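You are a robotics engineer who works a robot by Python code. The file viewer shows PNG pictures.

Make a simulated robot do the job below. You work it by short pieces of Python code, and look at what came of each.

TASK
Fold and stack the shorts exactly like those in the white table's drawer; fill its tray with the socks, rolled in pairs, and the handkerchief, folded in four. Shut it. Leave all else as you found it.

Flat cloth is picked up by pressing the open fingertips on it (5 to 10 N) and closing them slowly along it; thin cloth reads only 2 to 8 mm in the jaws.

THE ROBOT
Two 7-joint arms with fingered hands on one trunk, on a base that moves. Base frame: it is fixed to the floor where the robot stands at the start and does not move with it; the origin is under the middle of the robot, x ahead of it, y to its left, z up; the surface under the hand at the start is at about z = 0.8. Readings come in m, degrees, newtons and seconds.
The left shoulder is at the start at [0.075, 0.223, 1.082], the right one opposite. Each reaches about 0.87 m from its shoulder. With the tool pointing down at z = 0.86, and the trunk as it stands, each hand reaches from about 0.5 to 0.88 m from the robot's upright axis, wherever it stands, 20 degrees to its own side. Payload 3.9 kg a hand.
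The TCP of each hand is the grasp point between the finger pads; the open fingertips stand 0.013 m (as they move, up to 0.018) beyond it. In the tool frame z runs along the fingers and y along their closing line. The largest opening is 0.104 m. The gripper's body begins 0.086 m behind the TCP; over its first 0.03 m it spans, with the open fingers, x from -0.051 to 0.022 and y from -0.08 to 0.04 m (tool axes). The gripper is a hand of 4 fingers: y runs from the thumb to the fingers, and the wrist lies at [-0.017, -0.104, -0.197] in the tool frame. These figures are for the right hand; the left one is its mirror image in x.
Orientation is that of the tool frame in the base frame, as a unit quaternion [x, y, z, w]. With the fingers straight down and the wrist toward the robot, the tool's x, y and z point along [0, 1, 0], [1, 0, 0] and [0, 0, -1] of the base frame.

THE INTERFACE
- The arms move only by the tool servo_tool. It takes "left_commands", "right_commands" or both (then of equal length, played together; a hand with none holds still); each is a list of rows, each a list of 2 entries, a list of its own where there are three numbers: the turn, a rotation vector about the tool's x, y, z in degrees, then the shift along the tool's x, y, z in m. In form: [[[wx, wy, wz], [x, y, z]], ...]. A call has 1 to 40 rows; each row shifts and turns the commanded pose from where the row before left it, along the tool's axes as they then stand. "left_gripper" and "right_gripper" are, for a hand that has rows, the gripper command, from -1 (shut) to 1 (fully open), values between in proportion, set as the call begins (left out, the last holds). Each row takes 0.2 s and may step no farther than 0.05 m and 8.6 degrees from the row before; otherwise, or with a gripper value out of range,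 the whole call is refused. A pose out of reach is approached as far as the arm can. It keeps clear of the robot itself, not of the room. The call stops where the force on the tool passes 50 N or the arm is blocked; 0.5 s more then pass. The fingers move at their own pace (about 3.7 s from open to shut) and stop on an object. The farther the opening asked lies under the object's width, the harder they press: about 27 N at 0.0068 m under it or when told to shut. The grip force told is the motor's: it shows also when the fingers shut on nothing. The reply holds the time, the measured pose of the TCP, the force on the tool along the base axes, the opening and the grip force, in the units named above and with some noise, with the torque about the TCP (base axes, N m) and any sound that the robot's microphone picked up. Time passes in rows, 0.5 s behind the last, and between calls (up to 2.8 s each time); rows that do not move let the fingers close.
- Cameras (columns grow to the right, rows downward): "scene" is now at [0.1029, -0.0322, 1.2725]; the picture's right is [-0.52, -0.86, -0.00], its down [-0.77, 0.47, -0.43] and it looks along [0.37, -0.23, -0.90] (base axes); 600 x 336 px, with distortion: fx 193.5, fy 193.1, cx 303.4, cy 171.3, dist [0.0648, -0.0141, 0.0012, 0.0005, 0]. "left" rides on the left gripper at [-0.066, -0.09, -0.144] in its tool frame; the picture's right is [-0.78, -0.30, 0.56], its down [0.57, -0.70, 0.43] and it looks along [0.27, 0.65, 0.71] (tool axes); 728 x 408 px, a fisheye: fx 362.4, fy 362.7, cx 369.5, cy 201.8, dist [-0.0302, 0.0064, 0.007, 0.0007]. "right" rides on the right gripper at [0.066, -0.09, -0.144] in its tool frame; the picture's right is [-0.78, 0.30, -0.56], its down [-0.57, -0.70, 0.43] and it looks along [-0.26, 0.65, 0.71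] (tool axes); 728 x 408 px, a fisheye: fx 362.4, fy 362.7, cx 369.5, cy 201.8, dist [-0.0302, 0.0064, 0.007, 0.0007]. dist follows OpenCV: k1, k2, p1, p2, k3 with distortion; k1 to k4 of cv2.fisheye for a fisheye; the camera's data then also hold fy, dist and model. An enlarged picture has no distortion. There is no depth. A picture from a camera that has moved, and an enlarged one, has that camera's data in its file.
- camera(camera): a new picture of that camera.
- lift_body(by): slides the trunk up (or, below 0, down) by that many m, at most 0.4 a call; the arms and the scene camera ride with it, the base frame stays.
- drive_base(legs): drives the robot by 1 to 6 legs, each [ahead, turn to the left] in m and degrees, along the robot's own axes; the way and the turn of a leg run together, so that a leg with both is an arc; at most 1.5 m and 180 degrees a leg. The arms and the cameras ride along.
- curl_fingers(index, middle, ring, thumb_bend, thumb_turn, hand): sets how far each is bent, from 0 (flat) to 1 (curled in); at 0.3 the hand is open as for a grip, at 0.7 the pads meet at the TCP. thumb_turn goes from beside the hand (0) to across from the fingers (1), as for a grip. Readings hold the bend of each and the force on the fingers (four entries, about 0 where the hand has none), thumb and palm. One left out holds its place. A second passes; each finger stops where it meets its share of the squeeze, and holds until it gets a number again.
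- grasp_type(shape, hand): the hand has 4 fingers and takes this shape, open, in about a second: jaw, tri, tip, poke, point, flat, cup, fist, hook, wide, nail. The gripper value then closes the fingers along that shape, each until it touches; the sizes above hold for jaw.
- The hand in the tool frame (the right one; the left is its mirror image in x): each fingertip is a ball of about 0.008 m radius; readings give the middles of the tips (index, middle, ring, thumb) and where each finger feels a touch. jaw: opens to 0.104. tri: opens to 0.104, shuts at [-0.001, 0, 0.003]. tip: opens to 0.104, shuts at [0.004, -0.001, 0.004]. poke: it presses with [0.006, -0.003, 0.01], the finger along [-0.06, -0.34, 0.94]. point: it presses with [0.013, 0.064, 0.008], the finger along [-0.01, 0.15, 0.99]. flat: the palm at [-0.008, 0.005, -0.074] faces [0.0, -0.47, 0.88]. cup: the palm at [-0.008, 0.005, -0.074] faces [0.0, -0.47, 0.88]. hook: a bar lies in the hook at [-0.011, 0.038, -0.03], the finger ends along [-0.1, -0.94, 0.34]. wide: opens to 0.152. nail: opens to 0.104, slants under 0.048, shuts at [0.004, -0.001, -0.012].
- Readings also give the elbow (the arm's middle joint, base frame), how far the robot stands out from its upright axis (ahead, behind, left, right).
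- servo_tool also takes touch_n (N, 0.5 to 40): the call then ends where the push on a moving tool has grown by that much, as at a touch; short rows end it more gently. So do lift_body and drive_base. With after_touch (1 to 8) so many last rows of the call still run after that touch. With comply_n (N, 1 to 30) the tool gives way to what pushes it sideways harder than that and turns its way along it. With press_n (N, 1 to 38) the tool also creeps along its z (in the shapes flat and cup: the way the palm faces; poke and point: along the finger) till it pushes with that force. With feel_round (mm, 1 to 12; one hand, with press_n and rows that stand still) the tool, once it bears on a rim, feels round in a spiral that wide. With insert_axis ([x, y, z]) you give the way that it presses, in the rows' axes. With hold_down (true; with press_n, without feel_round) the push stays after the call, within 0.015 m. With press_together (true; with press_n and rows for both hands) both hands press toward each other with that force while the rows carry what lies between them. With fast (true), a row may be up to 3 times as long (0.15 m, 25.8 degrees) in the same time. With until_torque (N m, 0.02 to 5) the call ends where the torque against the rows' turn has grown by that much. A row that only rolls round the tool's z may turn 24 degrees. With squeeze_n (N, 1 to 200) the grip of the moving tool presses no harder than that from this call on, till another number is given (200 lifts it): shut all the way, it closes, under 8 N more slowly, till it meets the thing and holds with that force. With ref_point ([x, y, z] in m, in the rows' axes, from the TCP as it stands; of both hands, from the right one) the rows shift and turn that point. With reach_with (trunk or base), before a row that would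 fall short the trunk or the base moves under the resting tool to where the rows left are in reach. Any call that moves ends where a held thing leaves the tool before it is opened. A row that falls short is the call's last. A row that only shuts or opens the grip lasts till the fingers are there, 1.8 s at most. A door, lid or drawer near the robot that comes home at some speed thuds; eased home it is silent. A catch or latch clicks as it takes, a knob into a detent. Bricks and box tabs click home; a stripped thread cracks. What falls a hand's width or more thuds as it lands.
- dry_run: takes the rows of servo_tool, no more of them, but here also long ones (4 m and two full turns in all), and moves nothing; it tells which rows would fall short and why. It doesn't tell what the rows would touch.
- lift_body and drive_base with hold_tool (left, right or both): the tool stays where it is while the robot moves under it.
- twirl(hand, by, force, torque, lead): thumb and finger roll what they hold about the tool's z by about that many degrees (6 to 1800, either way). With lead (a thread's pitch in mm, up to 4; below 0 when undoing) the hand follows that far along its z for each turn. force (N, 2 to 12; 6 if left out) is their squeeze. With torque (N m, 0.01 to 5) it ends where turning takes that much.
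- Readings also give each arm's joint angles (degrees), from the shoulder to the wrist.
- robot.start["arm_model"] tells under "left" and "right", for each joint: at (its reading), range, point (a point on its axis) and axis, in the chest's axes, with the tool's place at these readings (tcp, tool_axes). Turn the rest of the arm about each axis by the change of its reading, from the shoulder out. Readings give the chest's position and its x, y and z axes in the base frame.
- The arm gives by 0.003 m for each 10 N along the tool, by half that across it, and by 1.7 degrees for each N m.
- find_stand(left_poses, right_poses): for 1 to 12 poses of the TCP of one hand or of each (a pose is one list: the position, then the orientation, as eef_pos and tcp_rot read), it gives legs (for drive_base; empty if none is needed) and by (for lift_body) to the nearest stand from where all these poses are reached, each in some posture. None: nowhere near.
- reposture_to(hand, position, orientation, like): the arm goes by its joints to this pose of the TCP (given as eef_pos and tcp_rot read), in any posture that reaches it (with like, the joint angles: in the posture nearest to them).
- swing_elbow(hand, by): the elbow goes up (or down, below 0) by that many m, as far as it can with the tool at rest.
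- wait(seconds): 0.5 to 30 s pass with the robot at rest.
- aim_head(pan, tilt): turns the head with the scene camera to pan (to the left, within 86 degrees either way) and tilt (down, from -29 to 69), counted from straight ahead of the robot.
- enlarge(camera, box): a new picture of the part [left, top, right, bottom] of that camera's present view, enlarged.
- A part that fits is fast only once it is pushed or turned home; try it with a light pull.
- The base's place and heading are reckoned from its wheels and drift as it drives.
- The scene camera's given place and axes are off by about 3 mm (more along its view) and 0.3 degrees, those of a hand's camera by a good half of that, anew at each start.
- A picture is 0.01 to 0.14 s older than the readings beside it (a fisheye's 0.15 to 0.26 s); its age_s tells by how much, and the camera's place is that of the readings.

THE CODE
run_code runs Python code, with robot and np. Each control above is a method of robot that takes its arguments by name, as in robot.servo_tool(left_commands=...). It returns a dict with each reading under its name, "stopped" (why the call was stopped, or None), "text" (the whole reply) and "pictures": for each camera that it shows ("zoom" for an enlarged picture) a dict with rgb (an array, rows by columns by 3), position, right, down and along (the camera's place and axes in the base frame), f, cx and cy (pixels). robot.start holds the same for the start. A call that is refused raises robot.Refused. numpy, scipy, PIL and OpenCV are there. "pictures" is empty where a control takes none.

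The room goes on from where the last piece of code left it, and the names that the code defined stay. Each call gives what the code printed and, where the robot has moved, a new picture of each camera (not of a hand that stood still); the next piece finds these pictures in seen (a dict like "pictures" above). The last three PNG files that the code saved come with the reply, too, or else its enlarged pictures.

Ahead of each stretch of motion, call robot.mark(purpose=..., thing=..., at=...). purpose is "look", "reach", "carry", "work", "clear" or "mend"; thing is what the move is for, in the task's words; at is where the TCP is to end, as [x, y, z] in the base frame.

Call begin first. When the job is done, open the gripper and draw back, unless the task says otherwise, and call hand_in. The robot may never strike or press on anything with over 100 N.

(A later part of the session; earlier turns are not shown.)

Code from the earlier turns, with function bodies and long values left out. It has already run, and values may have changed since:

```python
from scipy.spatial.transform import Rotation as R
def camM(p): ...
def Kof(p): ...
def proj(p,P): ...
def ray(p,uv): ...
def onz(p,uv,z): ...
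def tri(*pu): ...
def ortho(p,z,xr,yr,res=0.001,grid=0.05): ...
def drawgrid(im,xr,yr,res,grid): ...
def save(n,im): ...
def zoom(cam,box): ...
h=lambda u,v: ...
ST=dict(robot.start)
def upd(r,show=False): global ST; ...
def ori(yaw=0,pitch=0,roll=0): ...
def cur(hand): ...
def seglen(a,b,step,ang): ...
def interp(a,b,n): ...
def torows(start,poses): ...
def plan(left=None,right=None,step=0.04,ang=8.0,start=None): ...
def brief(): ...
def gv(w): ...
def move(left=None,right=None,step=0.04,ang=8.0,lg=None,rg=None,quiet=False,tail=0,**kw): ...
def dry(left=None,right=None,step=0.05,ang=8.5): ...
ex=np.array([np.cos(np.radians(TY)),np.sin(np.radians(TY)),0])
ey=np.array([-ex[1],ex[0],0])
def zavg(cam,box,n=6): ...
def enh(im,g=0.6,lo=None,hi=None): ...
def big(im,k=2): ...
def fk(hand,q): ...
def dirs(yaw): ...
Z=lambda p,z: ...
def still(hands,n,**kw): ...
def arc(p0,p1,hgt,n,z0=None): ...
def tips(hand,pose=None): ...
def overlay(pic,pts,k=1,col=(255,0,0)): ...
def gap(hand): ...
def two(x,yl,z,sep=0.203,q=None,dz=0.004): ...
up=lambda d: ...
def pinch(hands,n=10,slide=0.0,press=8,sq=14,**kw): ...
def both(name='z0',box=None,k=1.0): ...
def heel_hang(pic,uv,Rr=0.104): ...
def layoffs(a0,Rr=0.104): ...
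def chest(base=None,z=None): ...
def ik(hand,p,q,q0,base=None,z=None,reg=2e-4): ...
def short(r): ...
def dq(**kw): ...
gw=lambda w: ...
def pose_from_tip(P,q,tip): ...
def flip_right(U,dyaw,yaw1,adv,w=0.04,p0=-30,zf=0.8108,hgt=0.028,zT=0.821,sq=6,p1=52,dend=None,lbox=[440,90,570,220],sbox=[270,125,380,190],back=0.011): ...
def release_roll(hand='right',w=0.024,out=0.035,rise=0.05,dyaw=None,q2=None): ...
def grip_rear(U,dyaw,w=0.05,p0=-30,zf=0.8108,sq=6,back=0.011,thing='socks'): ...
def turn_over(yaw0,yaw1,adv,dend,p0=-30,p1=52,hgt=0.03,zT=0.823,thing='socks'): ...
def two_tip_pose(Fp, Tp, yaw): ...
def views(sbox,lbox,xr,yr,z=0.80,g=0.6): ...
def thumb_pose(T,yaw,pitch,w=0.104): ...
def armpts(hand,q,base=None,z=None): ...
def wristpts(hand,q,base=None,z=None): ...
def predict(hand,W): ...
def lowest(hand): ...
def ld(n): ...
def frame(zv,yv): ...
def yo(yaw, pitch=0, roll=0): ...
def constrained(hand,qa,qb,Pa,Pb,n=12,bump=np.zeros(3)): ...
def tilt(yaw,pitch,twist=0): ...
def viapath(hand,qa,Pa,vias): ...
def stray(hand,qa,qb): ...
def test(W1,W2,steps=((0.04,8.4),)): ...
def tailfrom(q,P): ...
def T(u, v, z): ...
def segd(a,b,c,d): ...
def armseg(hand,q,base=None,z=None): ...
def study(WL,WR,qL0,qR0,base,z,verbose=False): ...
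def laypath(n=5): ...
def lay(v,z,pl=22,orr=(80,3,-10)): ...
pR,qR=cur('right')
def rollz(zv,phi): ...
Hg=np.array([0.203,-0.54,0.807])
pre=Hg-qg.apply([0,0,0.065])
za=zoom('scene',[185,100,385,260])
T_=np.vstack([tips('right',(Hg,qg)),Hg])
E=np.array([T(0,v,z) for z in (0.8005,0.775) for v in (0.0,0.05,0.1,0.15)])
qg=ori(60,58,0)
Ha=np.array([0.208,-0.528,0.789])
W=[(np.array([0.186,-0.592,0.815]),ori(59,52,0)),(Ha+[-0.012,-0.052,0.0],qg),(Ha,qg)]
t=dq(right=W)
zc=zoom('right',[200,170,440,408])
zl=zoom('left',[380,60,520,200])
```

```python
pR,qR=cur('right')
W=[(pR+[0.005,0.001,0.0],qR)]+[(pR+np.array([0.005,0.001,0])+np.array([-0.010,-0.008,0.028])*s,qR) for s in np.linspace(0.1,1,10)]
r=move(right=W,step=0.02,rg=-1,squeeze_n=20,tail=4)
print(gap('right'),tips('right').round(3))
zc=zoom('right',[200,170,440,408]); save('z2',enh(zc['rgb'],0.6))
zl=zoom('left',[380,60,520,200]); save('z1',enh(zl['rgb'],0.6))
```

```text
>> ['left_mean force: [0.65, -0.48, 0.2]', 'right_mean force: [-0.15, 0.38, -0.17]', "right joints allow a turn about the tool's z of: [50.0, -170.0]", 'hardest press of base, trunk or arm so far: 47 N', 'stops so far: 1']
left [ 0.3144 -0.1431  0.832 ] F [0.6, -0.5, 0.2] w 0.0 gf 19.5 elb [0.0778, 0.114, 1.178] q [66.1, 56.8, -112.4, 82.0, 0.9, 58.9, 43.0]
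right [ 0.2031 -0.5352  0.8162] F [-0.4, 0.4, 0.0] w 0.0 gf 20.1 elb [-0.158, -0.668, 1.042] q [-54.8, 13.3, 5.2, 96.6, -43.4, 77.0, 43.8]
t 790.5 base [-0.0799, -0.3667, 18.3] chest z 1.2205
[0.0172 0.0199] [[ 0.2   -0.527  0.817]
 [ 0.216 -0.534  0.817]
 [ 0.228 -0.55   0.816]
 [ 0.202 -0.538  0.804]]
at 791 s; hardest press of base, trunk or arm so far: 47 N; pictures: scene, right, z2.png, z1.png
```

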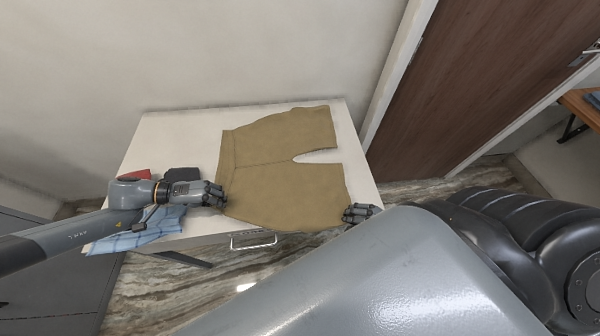

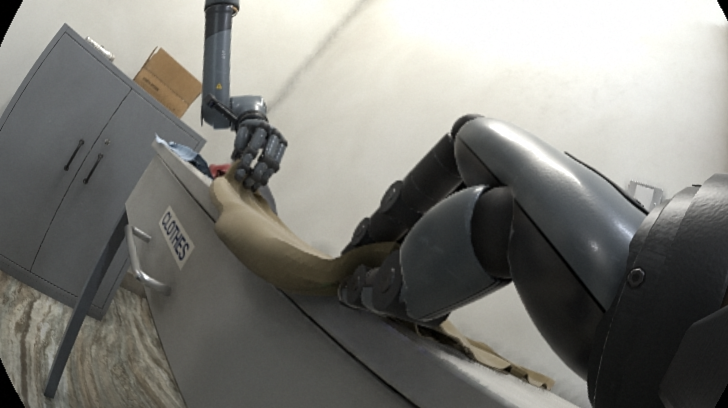

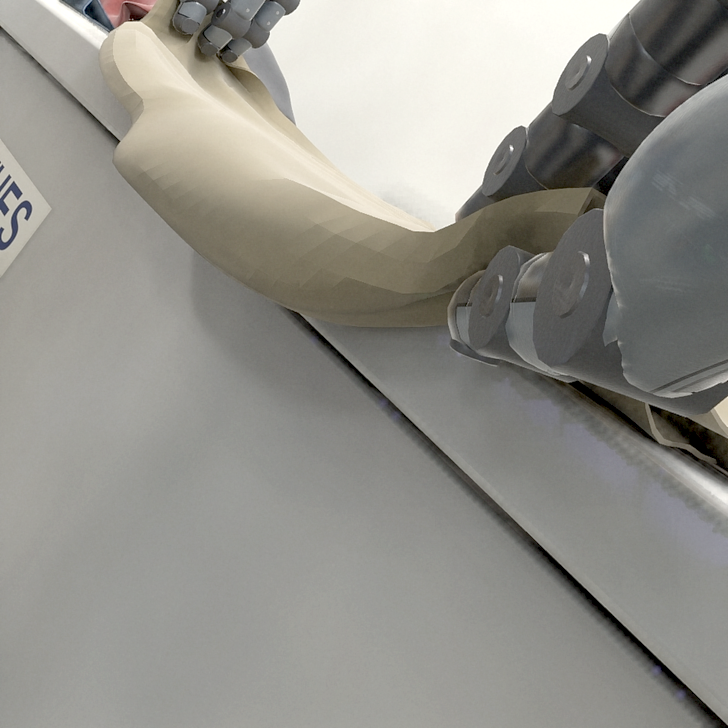

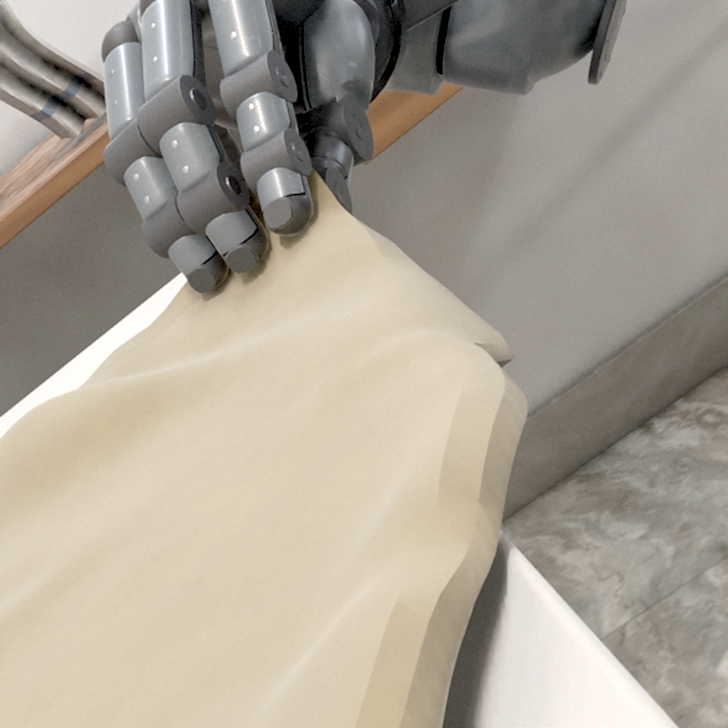

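```python
from scipy.spatial.transform import Slerp
pL,qL=cur('left'); pR,qR=cur('right')
def tabledist(P):
    P=np.atleast_2d(P); d=P-np.array([0.213,-0.67,0]); u=d@ex; v=d@ey
    du=np.maximum(np.maximum(-u,u-0.6),0); dv=np.maximum(np.maximum(-v,v-0.91),0); dz=np.maximum(P[:,2]-0.80,0)
    return np.sqrt(du**2+dv**2+dz**2)
def clear_path(hand,W,base=None,z=None,n=3):
    q=np.array(ST[hand+'_joint angles']); last=cur(hand); out=[]
    for w in W:
        for p_,r_ in interp(last,(np.array(w[0]),w[1]),n):
            q,e1,e2=ik(hand,p_,r_,q,base,z); wp=wristpts(hand,q,base,z)[0]
            seg=wp[0]+(wp[1]-wp[0])*np.linspace(0,1,5)[:,None]; out.append(min(tabledist(seg).min(),tabledist(wp[2:]).min()))
        last=(np.array(w[0]),w[1]); print('   ',hand,q.round(0),round(e1,3),'clear',round(min(out[-n:]),3))
FL=[((0.335,-0.144,0.858),ori(-80,28,-8)),((0.39,-0.147,0.905),ori(-55,20,-25)),((0.466,-0.152,0.966),ori(-20,10,-38)),((0.55,-0.156,0.90),ori(15,-3,-38)),((0.632,-0.159,0.838),ori(40,-12,-32))]
FR=[((0.225,-0.537,0.875),ori(55,42,5)),((0.33,-0.547,0.96),ori(35,22,20)),((0.463,-0.556,1.064),ori(5,8,32)),((0.60,-0.566,0.945),ori(-8,6,30)),((0.725,-0.573,0.834),ori(-20,5,22))]
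print([round(float(np.linalg.norm(np.array(a[0])-np.array(b[0]))),3) for a,b in zip(FL,FR)])
print(dq(left=FL,right=FR)[:400]); clear_path('left',FL); clear_path('right',FR)
```

```text
[0.408, 0.408, 0.416, 0.415, 0.424]
right hand would fall short: row 13 (row 13: joint 5, 7 at its end (1 is at the shoulder); short by 0.083 m and 8.0 degrees; another posture of the arm reaches the last pose; with reach_with the robot looks for a place from which 
    left [  69.   60. -113.   87.    5.   52.   55.] 0.0 clear 0.121
    left [  79.   61. -116.   92.   13.   39.   81.] 0.0 clear 0.155
    left [  87.   62. -115.   97.   26.   18.  105.] 0.0 clear 0.208
    left [  78.   47. -106.   86.   35.   -7.  116.] 0.0 clear 0.208
    left [  80.   22. -112.   57.   66.  -19.  110.] 0.0 clear 0.168
    right [-64.  13.  12. 119. -57.  61.  68.] 0.0 clear 0.103
    right [-62.  47.  25. 131. -67.  31. 133.] 0.0 clear 0.168
    right [-64.  83.  41. 117. -47.  20. 170.] 0.011 clear 0.292
    right [-64. 126.  22. 101. -12.  -9. 170.] 0.012 clear 0.28
    right [-64. 145.  13.  94.  11. -14. 170.] 0.129 clear 0.266
at 791 s; hardest press of base, trunk or arm so far: 47 N; pictures: scene
```

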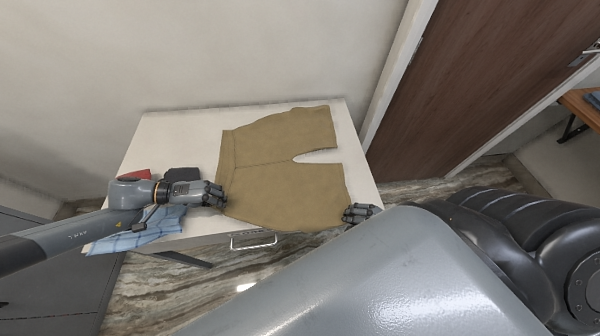

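```python
for name,os_ in {'a':[(55,45,5),(40,35,20),(20,25,32),(8,18,35),(0,12,32)],
                 'b':[(55,48,5),(42,42,18),(28,35,30),(18,25,35),(12,15,35)],
                 'c':[(55,42,5),(40,20,15),(25,0,20),(5,-3,22),(-15,0,22)],
                 'd':[(50,50,5),(25,50,15),(0,45,25),(-8,30,28),(-15,15,25)]}.items():
    FRx=[(p[0],ori(*o)) for p,o in zip(FR,os_)]
    c=plan(left=FL,right=FRx,step=0.03,ang=7); t=robot.dry_run(**c)['text']; print(name,len(c['left_commands']),t[:260].split('\n')[0])
```

```text
a 27 every row is in reach
b 27 every row is in reach
c 27 right hand would fall short: row 23, 24, 25, 26, 27 (row 23: joint 1, 2 at its end (1 is at the shoulder); short by 0.022 m and 3.0 degrees; another posture of the arm reaches the last pose; with reach_with the robot looks for a place from which the rows are i
d 27 every row is in reach
at 791 s; hardest press of base, trunk or arm so far: 47 N; pictures: scene
```

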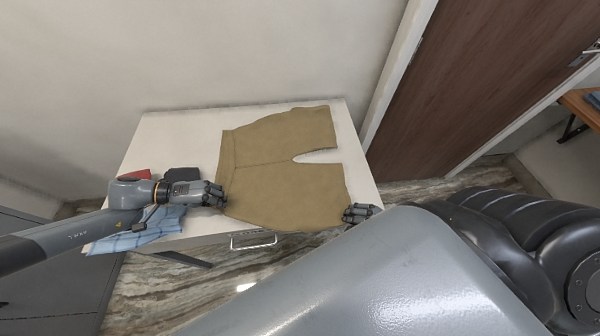

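```python
os_=[(50,50,5),(25,50,15),(0,45,25),(-8,30,28),(-15,15,25)]
FRx=[(p[0],ori(*o)) for p,o in zip(FR,os_)]
robot.mark(purpose='work',thing='shorts',at=[0.725,-0.573,0.834])
r=move(left=FL[:3],right=FRx[:3],step=0.03,ang=7)
print(gap('left'),gap('right'),lowest('left'),lowest('right'))
za=zoom('scene',[185,80,385,240]); save('z0',big(enh(za['rgb'],0.7)))
```

```text
>> ["left joints allow a turn about the tool's z of: [90.0, -40.0]", "right joints allow a turn about the tool's z of: [0.0, -310.0]", 'hardest press of base, trunk or arm so far: 47 N', 'stops so far: 1']
left [ 0.4665 -0.1513  0.9663] F [0.7, -1.0, 0.2] w 0.0 gf 20.5 elb [0.0909, 0.11, 1.2669] q [86.1, 61.6, -114.7, 96.3, 24.2, 18.8, 106.6]
right [ 0.462  -0.5553  1.0641] F [0.4, 1.4, -0.7] w 0.0 gf 20.3 elb [-0.0421, -0.7691, 1.039] q [-38.7, 38.9, 3.0, 143.6, -30.8, -36.6, 91.9]
t 793.8 base [-0.0799, -0.3667, 18.3] chest z 1.2207
[0.0155 0.0157] [0.0182 0.021 ] [1.267 1.049 1.094 1.065] [1.04  1.061 1.117 1.11 ]
at 794 s; hardest press of base, trunk or arm so far: 47 N; pictures: scene, right, left, z0.png
```

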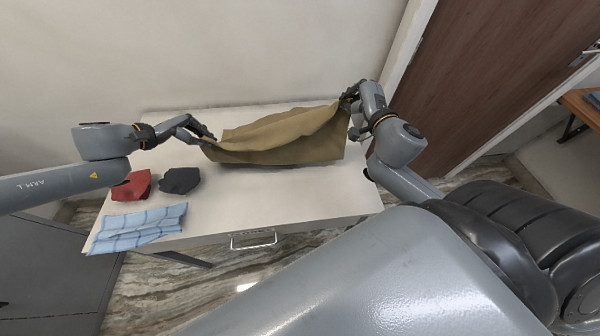

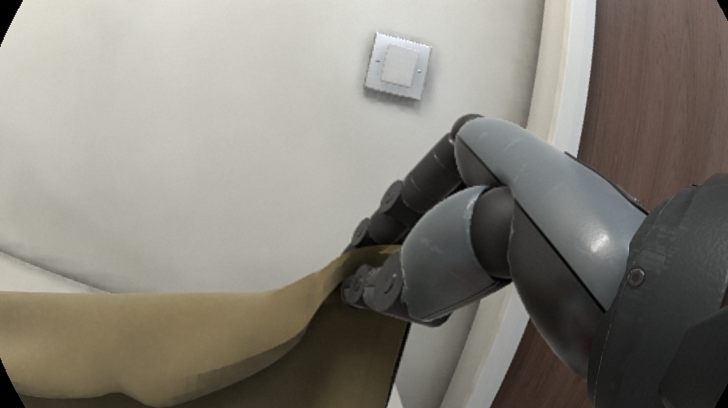

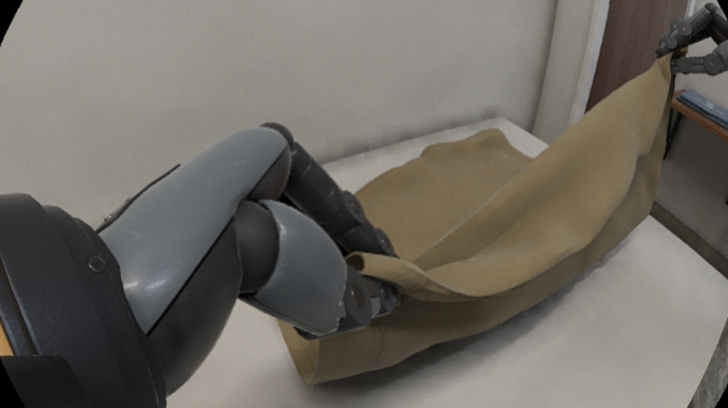

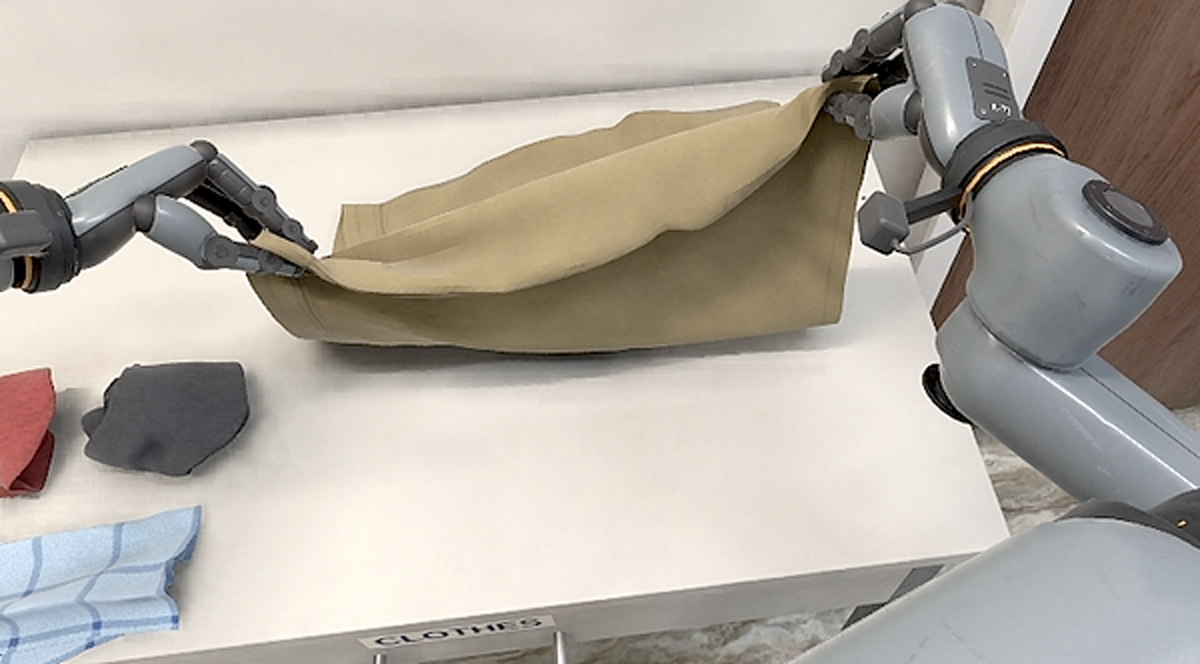

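```python
FR2=[((0.60,-0.566,0.945),ori(-8,12,28)),((0.725,-0.573,0.834),ori(-15,5,24))]
FL2=[((0.55,-0.156,0.90),ori(15,-8,-38)),((0.632,-0.159,0.838),ori(40,-15,-32))]
c=plan(left=FL2,right=FR2,step=0.02,ang=7); t=robot.dry_run(**c)['text']; print(len(c['left_commands']),t[:600])
clear_path('left',FL2); clear_path('right',FR2)
```

```text
19 every row is in reach
left fingertips at the last pose, as now bent (base frame): [[0.638, -0.164, 0.839], [0.629, -0.153, 0.827], [0.614, -0.14, 0.825], [0.623, -0.164, 0.837]]
right fingertips at the last pose, as now bent (base frame): [[0.732, -0.568, 0.836], [0.729, -0.583, 0.827], [0.719, -0.6, 0.824], [0.715, -0.57, 0.831]]
    left [  89.   43. -121.   82.   39.    4.  123.] 0.0 clear 0.214
    left [  84.   20. -117.   54.   87.  -16.   96.] 0.0 clear 0.17
    right [ -8.  68. -10. 114.  25. -38.  83.] 0.0 clear 0.251
    right [ 24.  51. -30.  70.  35. -34.  66.] 0.0 clear 0.16
at 796 s; hardest press of base, trunk or arm so far: 47 N; pictures: scene
```

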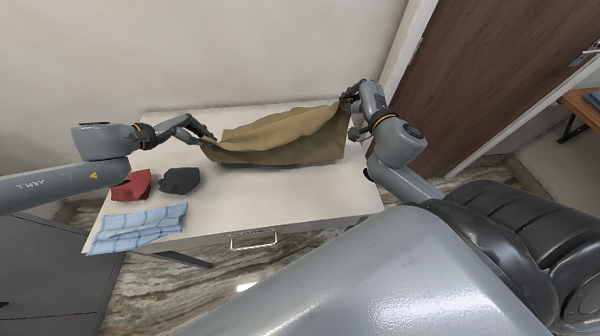

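```python
r=move(left=[FL2[0],((0.612,-0.158,0.853),ori(35,-14,-33))],right=[FR2[0],((0.695,-0.571,0.862),ori(-14,6,25))],step=0.02,ang=7)
print(gap('left'),gap('right'),lowest('left'),lowest('right'))
za=zoom('scene',[195,85,365,205]); save('z0',big(enh(za['rgb'],0.7))); save('z1',enh(ortho(za,0.81,(0.38,0.84),(-0.72,-0.0),0.001,0.05),0.7))
```

```text
>> ["left joints allow a turn about the tool's z of: [50.0, 0.0]", "right joints allow a turn about the tool's z of: [100.0, -20.0]", 'hardest press of base, trunk or arm so far: 47 N', 'stops so far: 1']
left [ 0.6121 -0.1576  0.8544] F [0.7, -0.8, 0.6] w 0.0 gf 20.0 elb [0.213, -0.0461, 1.238] q [94.0, 20.0, -140.9, 61.9, 59.6, 3.3, 138.9]
right [ 0.696  -0.5729  0.8636] F [-0.7, 1.5, -0.7] w 0.0 gf 20.1 elb [0.2241, -0.7471, 1.076] q [18.2, 58.2, -29.3, 82.9, 32.4, -35.3, 73.6]
t 800.2 base [-0.0799, -0.3667, 18.3] chest z 1.221
[0.0155 0.0157] [0.0182 0.021 ] [1.238 0.988 1.027 0.985] [1.076 0.994 1.023 0.987]
at 800 s; hardest press of base, trunk or arm so far: 47 N; pictures: scene, right, left, z0.png, z1.png
```

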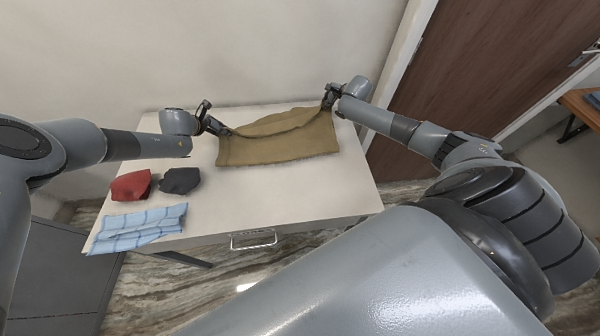

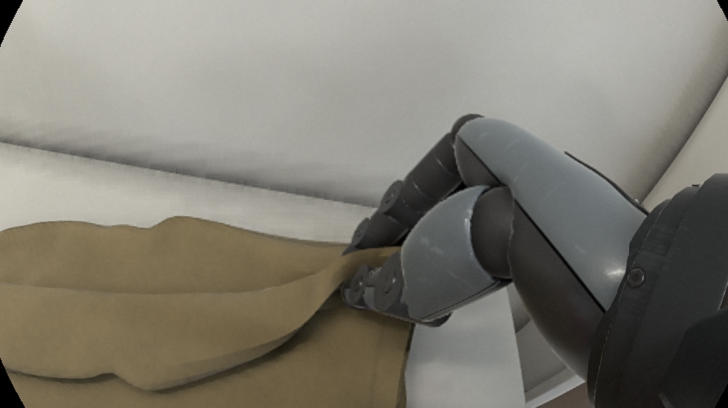

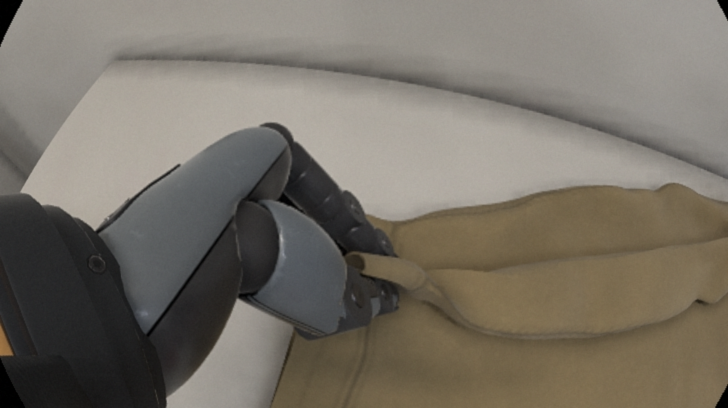

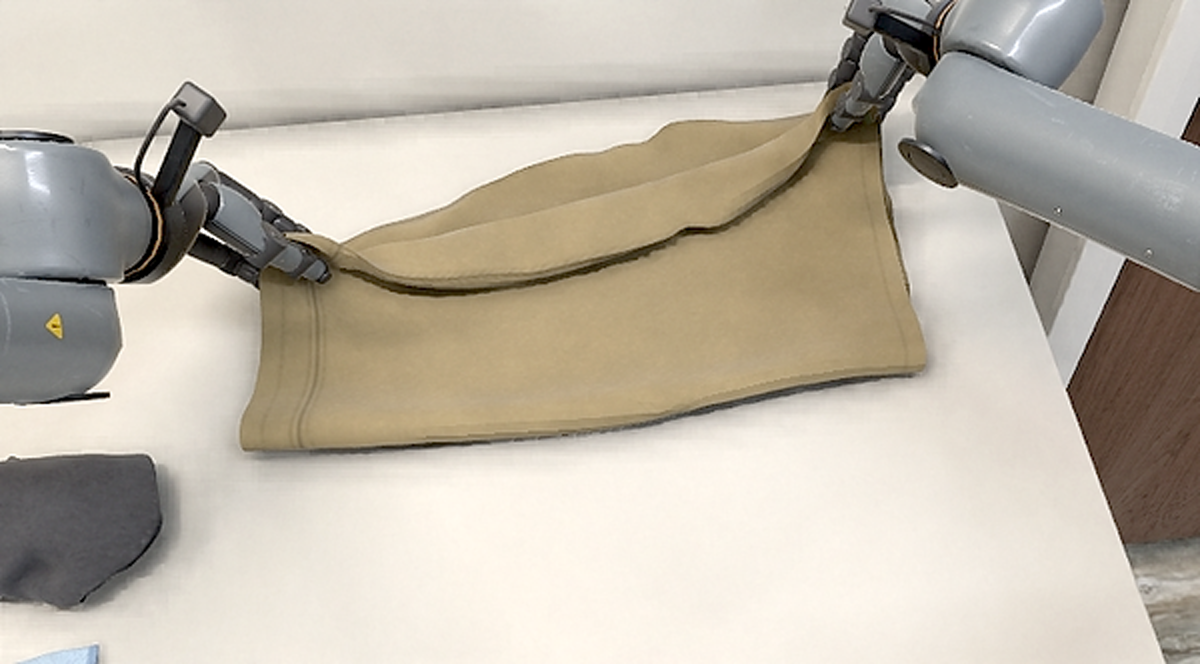

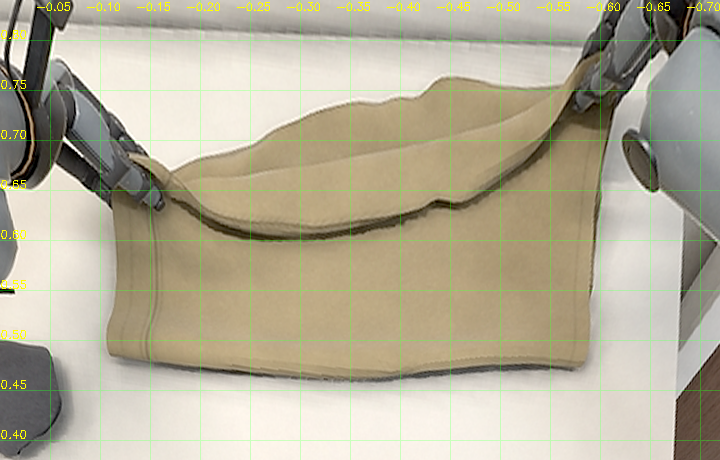

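```python
WL=[((0.636,-0.161,0.836),ori(42,-17,-32))]; WR=[((0.732,-0.574,0.833),ori(-18,3,23))]
t=dq(left=WL,right=WR); print(t[:200])
r=move(left=WL,right=WR,step=0.012,ang=7,quiet=True)
robot.mark(purpose='clear',thing='shorts',at=[0.732,-0.574,0.833])
r=still(['left','right'],4,left_gripper=gv(0.025),right_gripper=gv(0.025)); brief()
za=zoom('scene',[195,85,365,205]); save('z0',big(enh(za['rgb'],0.7))); save('z1',enh(ortho(za,0.81,(0.38,0.84),(-0.72,-0.0),0.001,0.05),0.7))
```

```text
every row is in reach
  >> ["left joints allow a turn about the tool's z of: [20.0, -20.0]", "right joints allow a turn about the tool's z of: [70.0, -20.0]", 'hardest press of base, trunk or arm so far: 47 N', 'stops so far: 1']
  >> ['left_mean force: [0.4, -0.25, 0.73]', 'right_mean force: [-0.17, 0.66, -0.2]', 'hardest press of base, trunk or arm so far: 47 N', 'stops so far: 1']
left [ 0.6373 -0.162   0.8399] F [0.3, -0.1, 0.7] w 0.027 gf 0.1 elb [0.2157, -0.0679, 1.198] q [89.0, 13.1, -148.1, 45.4, 36.2, 9.9, 173.7]
right [ 0.7314 -0.5739  0.8336] F [0.0, 0.6, -0.1] w 0.0258 gf 0.1 elb [0.2602, -0.706, 1.0698] q [28.5, 52.3, -35.1, 68.0, 35.5, -36.2, 70.0]
t 807.2 base [-0.0799, -0.3667, 18.3] chest z 1.2188
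at 807 s; hardest press of base, trunk or arm so far: 47 N; pictures: scene, right, left, z0.png, z1.png
```

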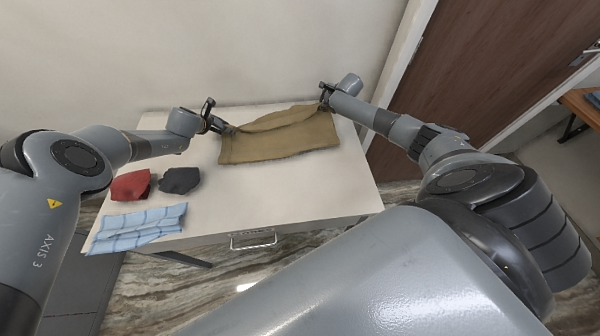

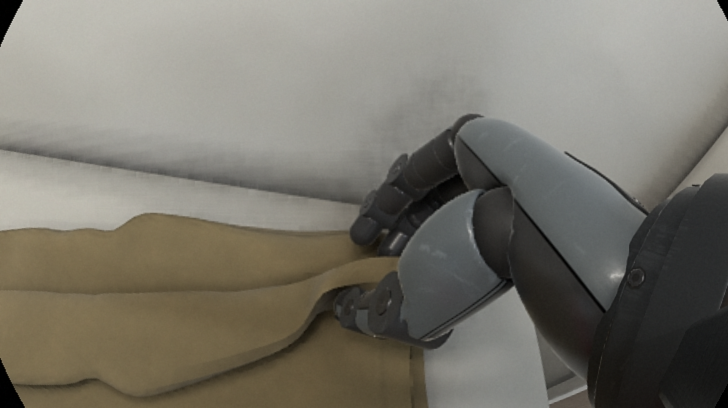

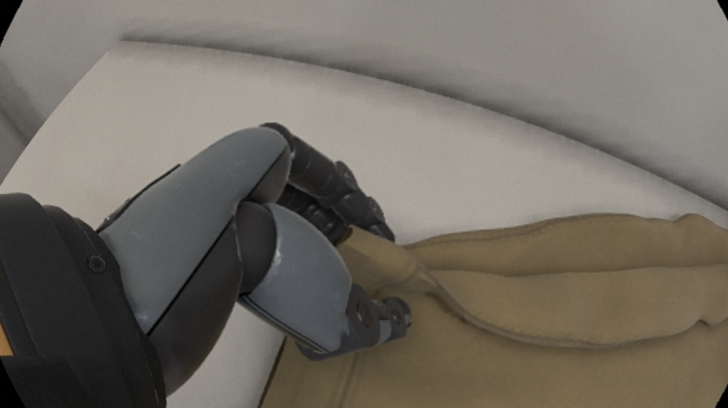

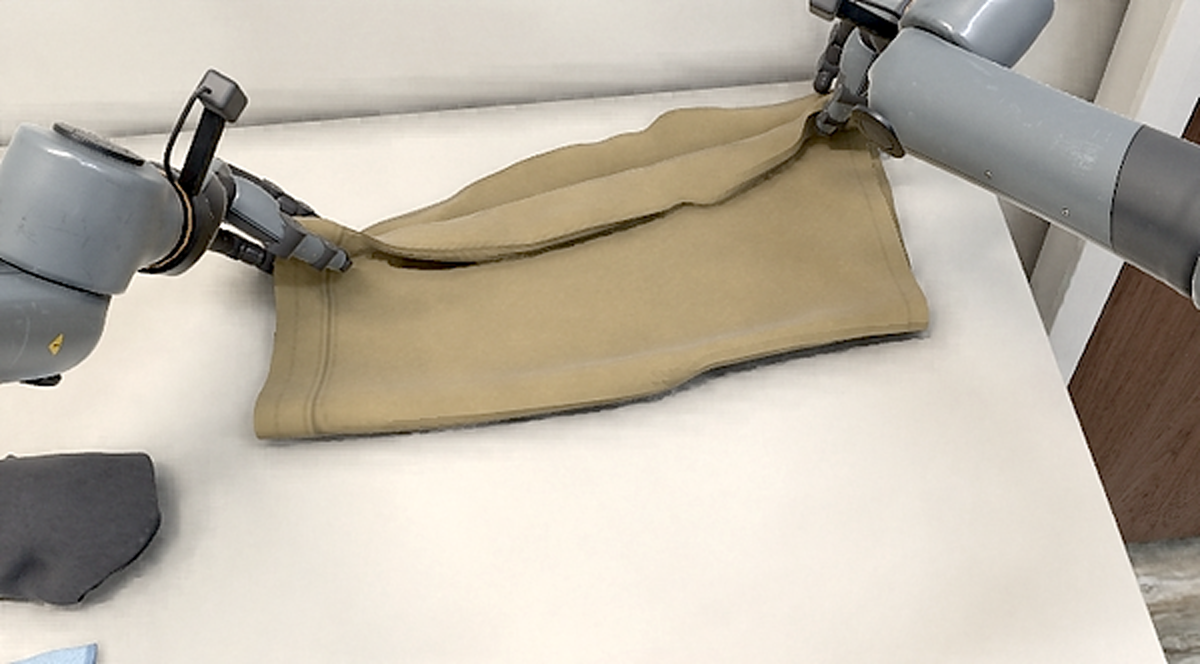

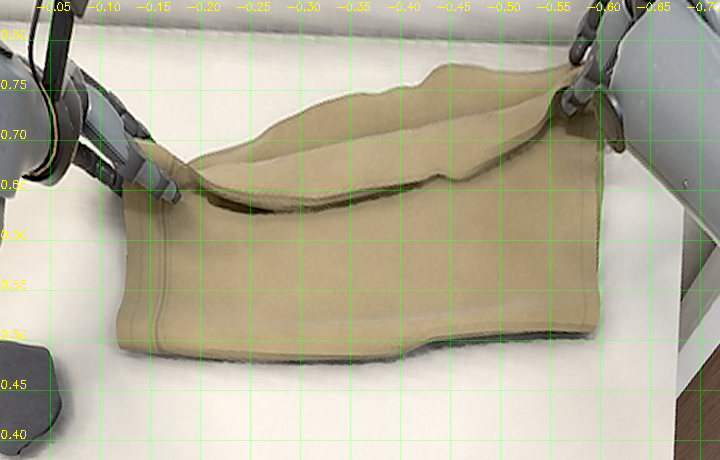

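```python
pL,qL=cur('left'); pR,qR=cur('right')
WL=[(pL+[0.006,0.02,0.008],ori(38,-14,-32)),(pL+[0.0,0.06,0.04],ori(25,-5,-30)),((0.56,-0.05,0.95),ori(-10,10,-15))]
WR=[(pR+[0.010,-0.008,0.008],qR),(pR+[0.008,-0.025,0.04],ori(-12,8,22)),((0.66,-0.52,0.93),ori(0,25,10))]
t=dq(left=WL,right=WR); print(t[:200])
robot.mark(purpose='clear',thing='shorts',at=[0.66,-0.52,0.93])
r=move(left=WL,right=WR,step=[0.01,0.02,0.035],ang=7,lg=gv(0.04),tail=1)
za=zoom('scene',[195,85,365,205]); save('z0',big(enh(za['rgb'],0.7))); save('z1',enh(ortho(za,0.81,(0.38,0.84),(-0.72,-0.0),0.001,0.05),0.7))
```

```text
left hand would fall short: row 1 (row 1: joint 3, 7 at its end (1 is at the shoulder); short by 0.021 m and 3.0 degrees; another posture of the arm reaches the last pose; with reach_with the robot lo
  >> ['left hand out of reach, approached as far as the arm can: row 2 (row 2: joint 3, 7 at its end (1 is at the shoulder); short by 0.008 m and 1.0 degrees)', "left joints allow a turn about the tool's z of: [40.0, 0.0]", "right joints allow a turn about the tool's z of: [70.0, -20.0]", 'hardest press of base, trunk or arm so far: 47 N', 'stops so far: 1']
left [ 0.6366 -0.1547  0.8422] F [0.2, -0.2, 0.5] w 0.04 gf 0.1 elb [0.2141, -0.0619, 1.2001] q [88.8, 14.5, -146.7, 46.0, 35.1, 9.9, 172.0]
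right [ 0.7383 -0.5786  0.8388] F [-0.3, 0.6, -0.2] w 0.0258 gf 0.1 elb [0.265, -0.7041, 1.0741] q [29.9, 52.4, -35.4, 66.4, 37.5, -36.1, 68.1]
t 808.1 base [-0.0799, -0.3667, 18.3] chest z 1.2188
at 808 s; hardest press of base, trunk or arm so far: 47 N; pictures: scene, right, left, z0.png, z1.png
```

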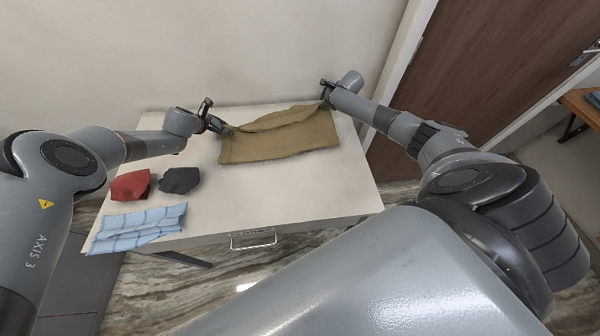

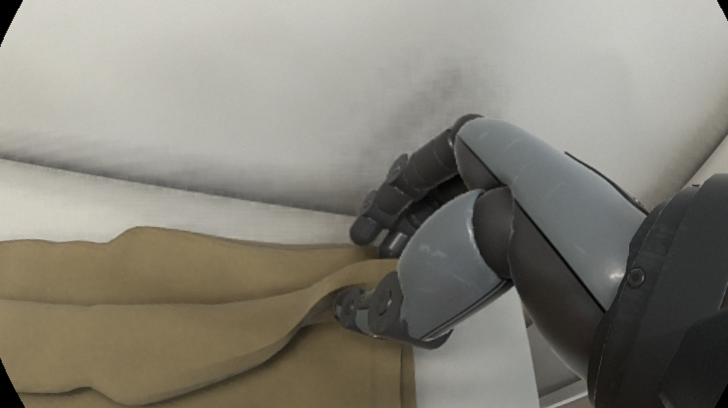

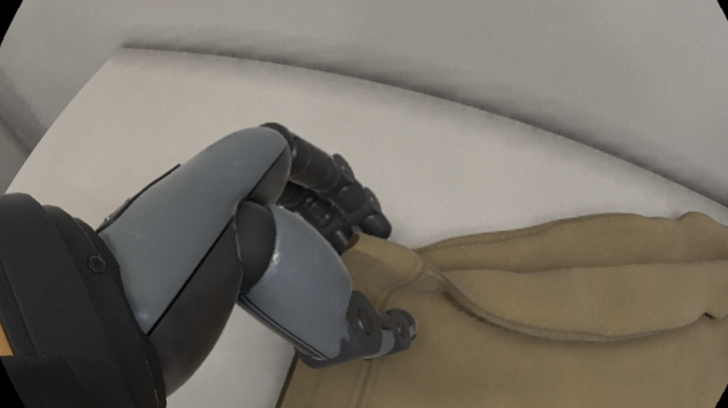

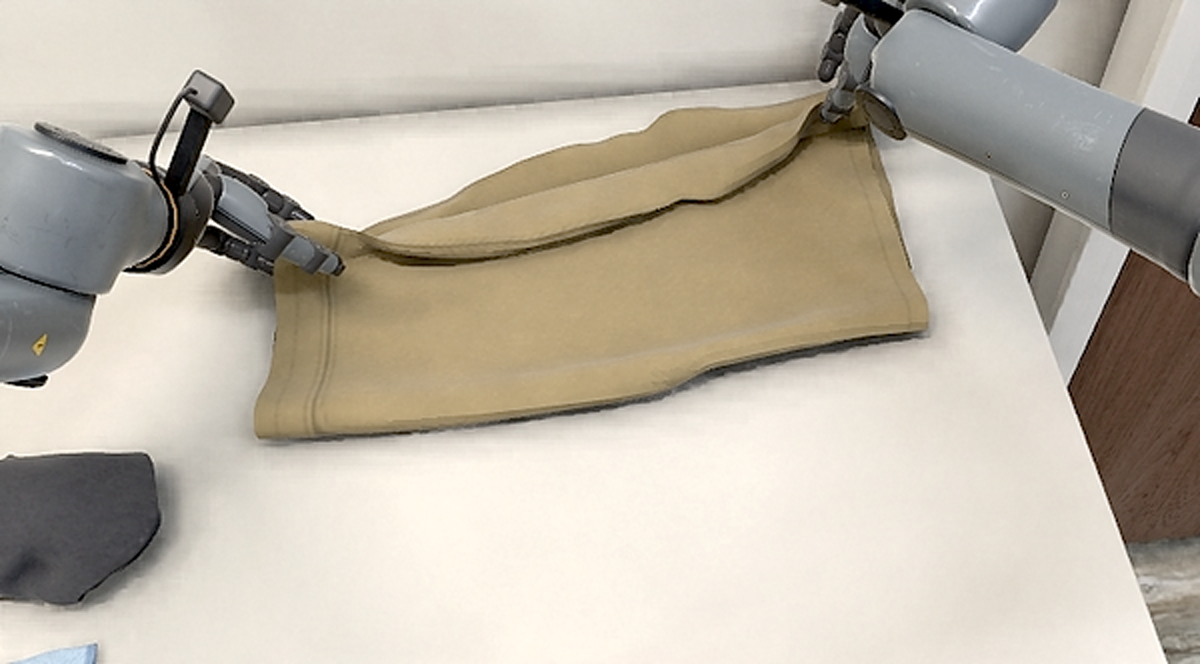

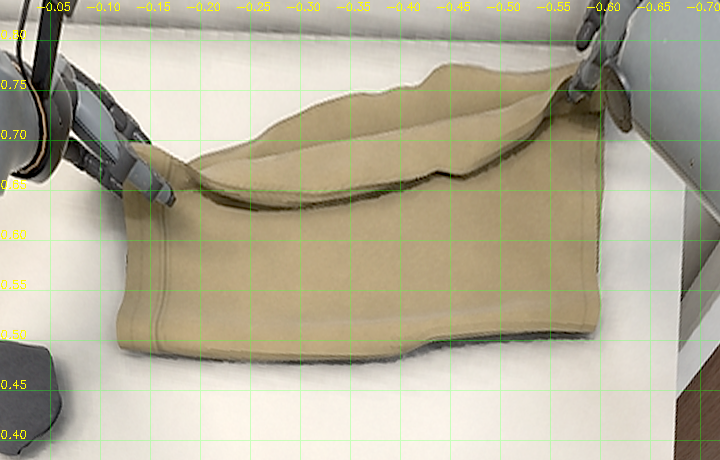

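```python
pL,qL=cur('left'); pR,qR=cur('right')
un=lambda d: qL*R.from_euler('z',d,degrees=True)
WL=[(pL+[0.002,0.014,0.008],un(12)),(pL+[-0.004,0.05,0.04],un(30)),((0.56,-0.05,0.95),ori(-25,10,-10))]
WR=[(pR+[0.003,-0.006,0.008],qR),(pR+[0.002,-0.02,0.04],ori(-12,8,22)),((0.66,-0.52,0.93),ori(0,25,10))]
c=plan(left=WL,right=WR,step=[0.01,0.02,0.035],ang=7); t=robot.dry_run(**c)['text']; print(t[:200])
if 'every' in t:
    r=move(left=WL,right=WR,step=[0.01,0.02,0.035],ang=7,tail=1)
za=zoom('scene',[195,85,365,205]); save('z0',big(enh(za['rgb'],0.7))); save('z1',enh(ortho(za,0.81,(0.38,0.84),(-0.72,-0.0),0.001,0.05),0.7))
```

```text
every row is in reach
left fingertips at the last pose, as now bent (base frame): [[0.581, -0.07, 0.953], [0.591, -0.053, 0.95], [0.599, -0.033, 0.949], [0.535, -0.041, 0.943]]
right fingertips at the
  >> ["left joints allow a turn about the tool's z of: [40.0, -30.0]", "right joints allow a turn about the tool's z of: [170.0, -350.0]", 'hardest press of base, trunk or arm so far: 47 N', 'stops so far: 1']
left [ 0.5608 -0.051   0.9511] F [-0.2, -0.2, 0.0] w 0.04 gf 0.0 elb [0.136, 0.0761, 1.255] q [87.5, 50.1, -116.2, 66.0, -1.1, 24.9, 113.5]
right [ 0.661  -0.52    0.9306] F [-0.2, 0.3, -0.2] w 0.0258 gf 0.2 elb [0.1979, -0.7591, 1.065] q [11.1, 58.3, -26.9, 100.7, 0.8, -42.8, 79.7]
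t 811.6 base [-0.0799, -0.3667, 18.3] chest z 1.2196
at 812 s; hardest press of base, trunk or arm so far: 47 N; pictures: scene, right, left, z0.png, z1.png
```

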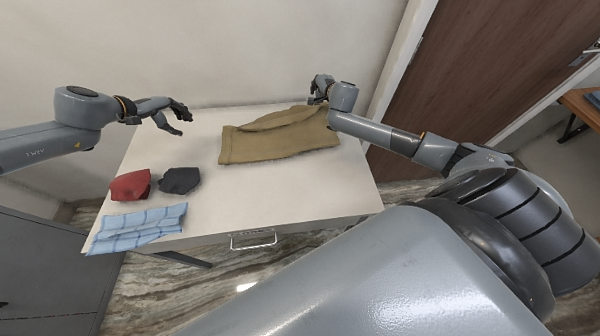

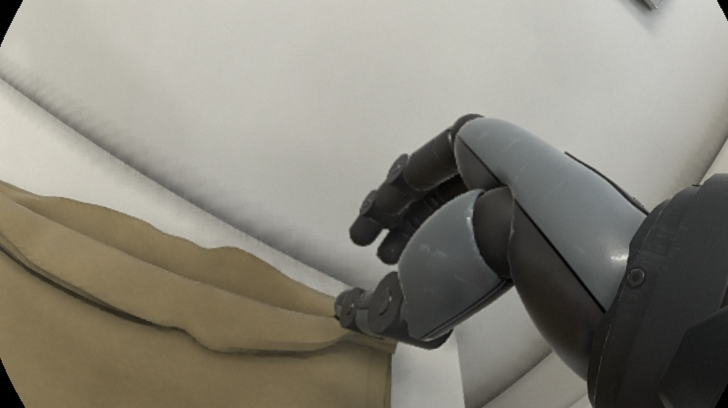

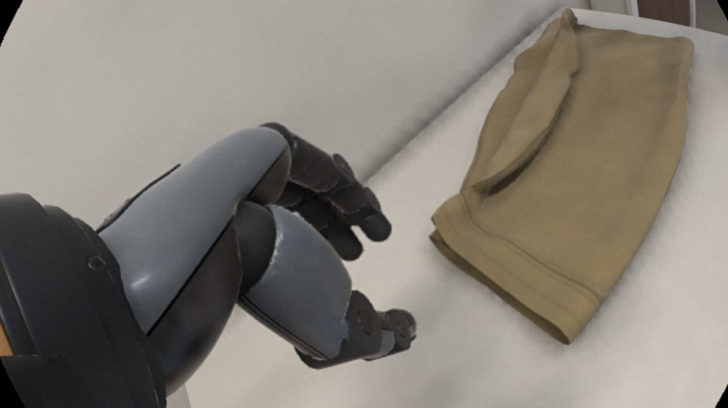

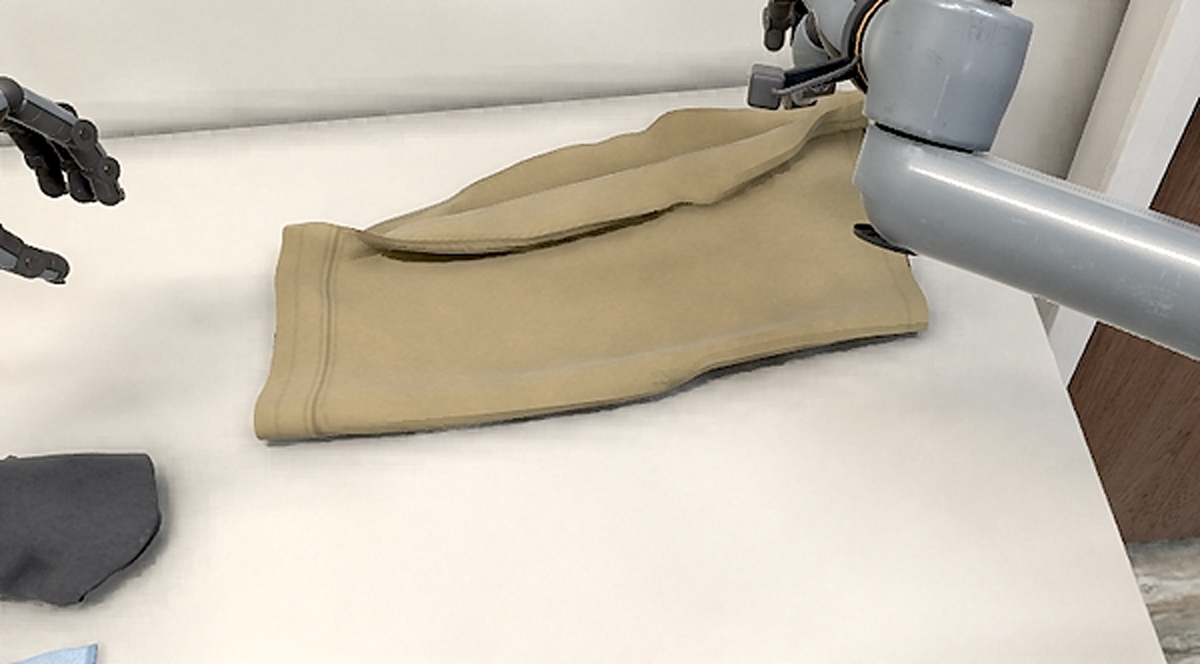

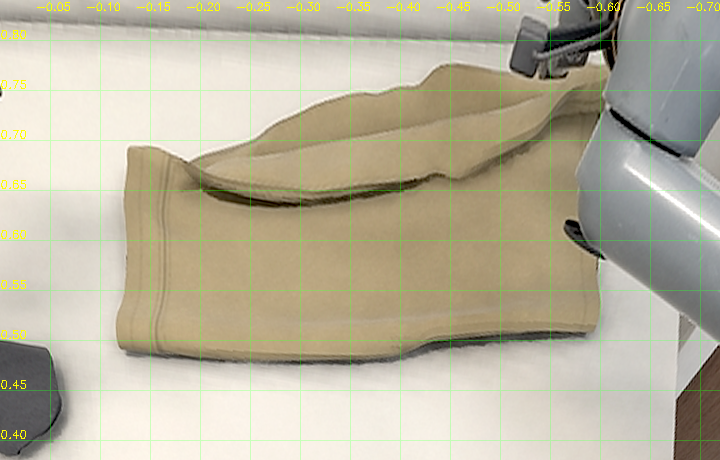

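```python
zb=zoom('left',[410,0,700,290]); zc=zoom('right',[0,170,400,408])
save('z0',enh(zb['rgb'],0.6)); save('z1',enh(zc['rgb'],0.6))
```

```text
at 812 s; hardest press of base, trunk or arm so far: 47 N; pictures: z0.png, z1.png
```

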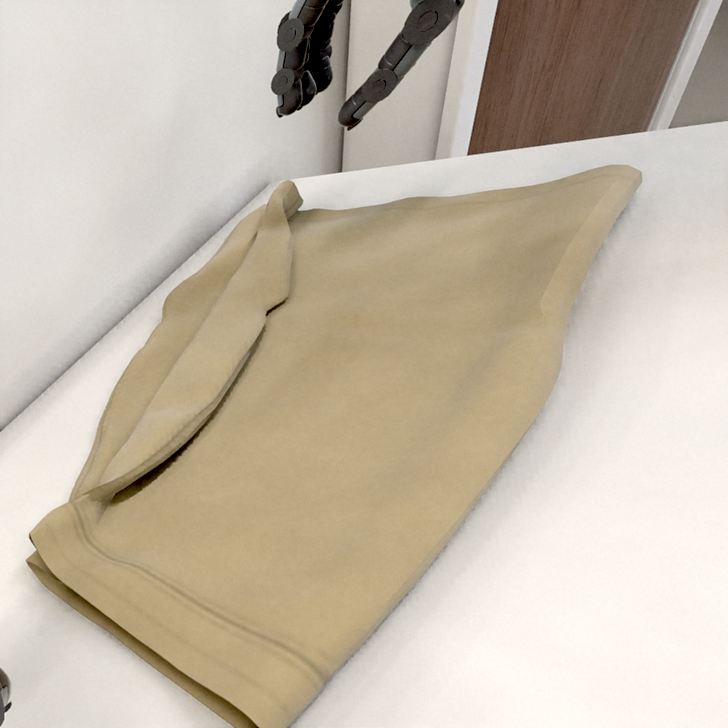

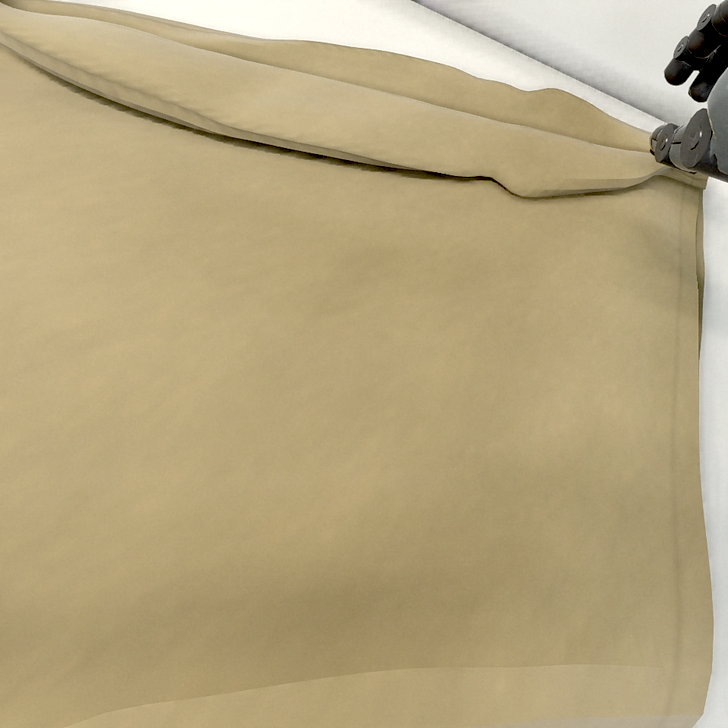

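```python
print('kink',tri((zb,(266,315)),(zc,(490,178)),(za,h(680,203))), tri((zc,(490,178)),(za,h(680,203))))
print('kink2',tri((zc,(530,196)),(za,h(718,203))))
print('waist corner top',tri((zb,(30,535)),(za,h(286,226))),'hem inner',tri((zb,(641,172)),(za,h(928,322))))
# rim curve: match left-camera rim pixels with the scene rim curve
rimS=np.array([h(*p) for p in [(372,243),(400,250),(440,254),(490,252),(540,244),(590,230),(640,215),(680,203)]]); 
tt=np.linspace(0,len(rimS)-1,200); rs=np.c_[np.interp(tt,range(len(rimS)),rimS[:,0]),np.interp(tt,range(len(rimS)),rimS[:,1])]
for uv in [(140,480),(180,447),(215,408),(245,360)]:
    b=min((tri((zb,uv),(za,s)) for s in rs),key=lambda t:sum(t[1])); print(uv,b[0].round(3),b[1])
```

```text
kink (array([ 0.6746, -0.4368,  0.7998]), [0.0003, 0.0017, 0.0016]) (array([ 0.6714, -0.437 ,  0.8037]), [0.0014, 0.0014])
kink2 (array([ 0.6712, -0.4674,  0.7996]), [0.001, 0.001])
waist corner top (array([ 0.6682, -0.1373,  0.8303]), [0.0019, 0.0019]) hem inner (array([ 0.5189, -0.5978,  0.807 ]), [0.0012, 0.0012])
(140, 480) [ 0.638 -0.218  0.822] [0.002, 0.002]
(180, 447) [ 0.606 -0.228  0.855] [0.0, 0.0]
(215, 408) [ 0.639 -0.308  0.811] [0.0, 0.0]
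(245, 360) [ 0.651 -0.366  0.809] [0.0, 0.0]
at 812 s; hardest press of base, trunk or arm so far: 47 N; pictures: none, as the robot has not moved
```

```python
qo=ori(60,32,0); th=np.array([0,-0.038,0.003])
tp=lambda P,q=qo: pose_from_tip(P,q,th)
pathT=[(0.675,-0.565,0.85),(0.69,-0.56,0.820),(0.712,-0.535,0.820),(0.718,-0.48,0.822),(0.712,-0.40,0.823),(0.698,-0.32,0.824),(0.688,-0.26,0.826)]
W=[tp(P) for P in pathT]
print(dq(right=W)[:300]); clear_path('right',W,n=1)
save('z0',overlay(za,pathT,2)); save('z1',overlay(dict(zc,rgb=enh(zc['rgb'],0.6)),[(p[0],p[1],0.812) for p in pathT]))
```

```text
right hand would fall short: row 8, 9 (row 8: the arm is stretched; short by 0.012 m and 0.0 degrees; another posture of the arm reaches the last pose; with reach_with the robot looks for a place from which the rows are in reach)
    right [ 37.  57. -57.  40.  -7.  52.  68.] 0.0 clear 0.135
    right [ 45.  44. -74.  15.   8.  62.  63.] 0.0 clear 0.106
    right [  58.   41. -140.   20.   72.   62.   55.] 0.004 clear 0.109
    right [  61.   36. -145.   21.   78.   59.   55.] 0.001 clear 0.11
    right [  71.   37. -141.   39.   80.   48.   44.] 0.0 clear 0.117
    right [  76.   33. -136.   47.   86.   40.   36.] 0.0 clear 0.124
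    right [  77.   28. -133.   46.   89.   34.   32.] 0.0 clear 0.129
at 812 s; hardest press of base, trunk or arm so far: 47 N; pictures: scene, z0.png, z1.png
```

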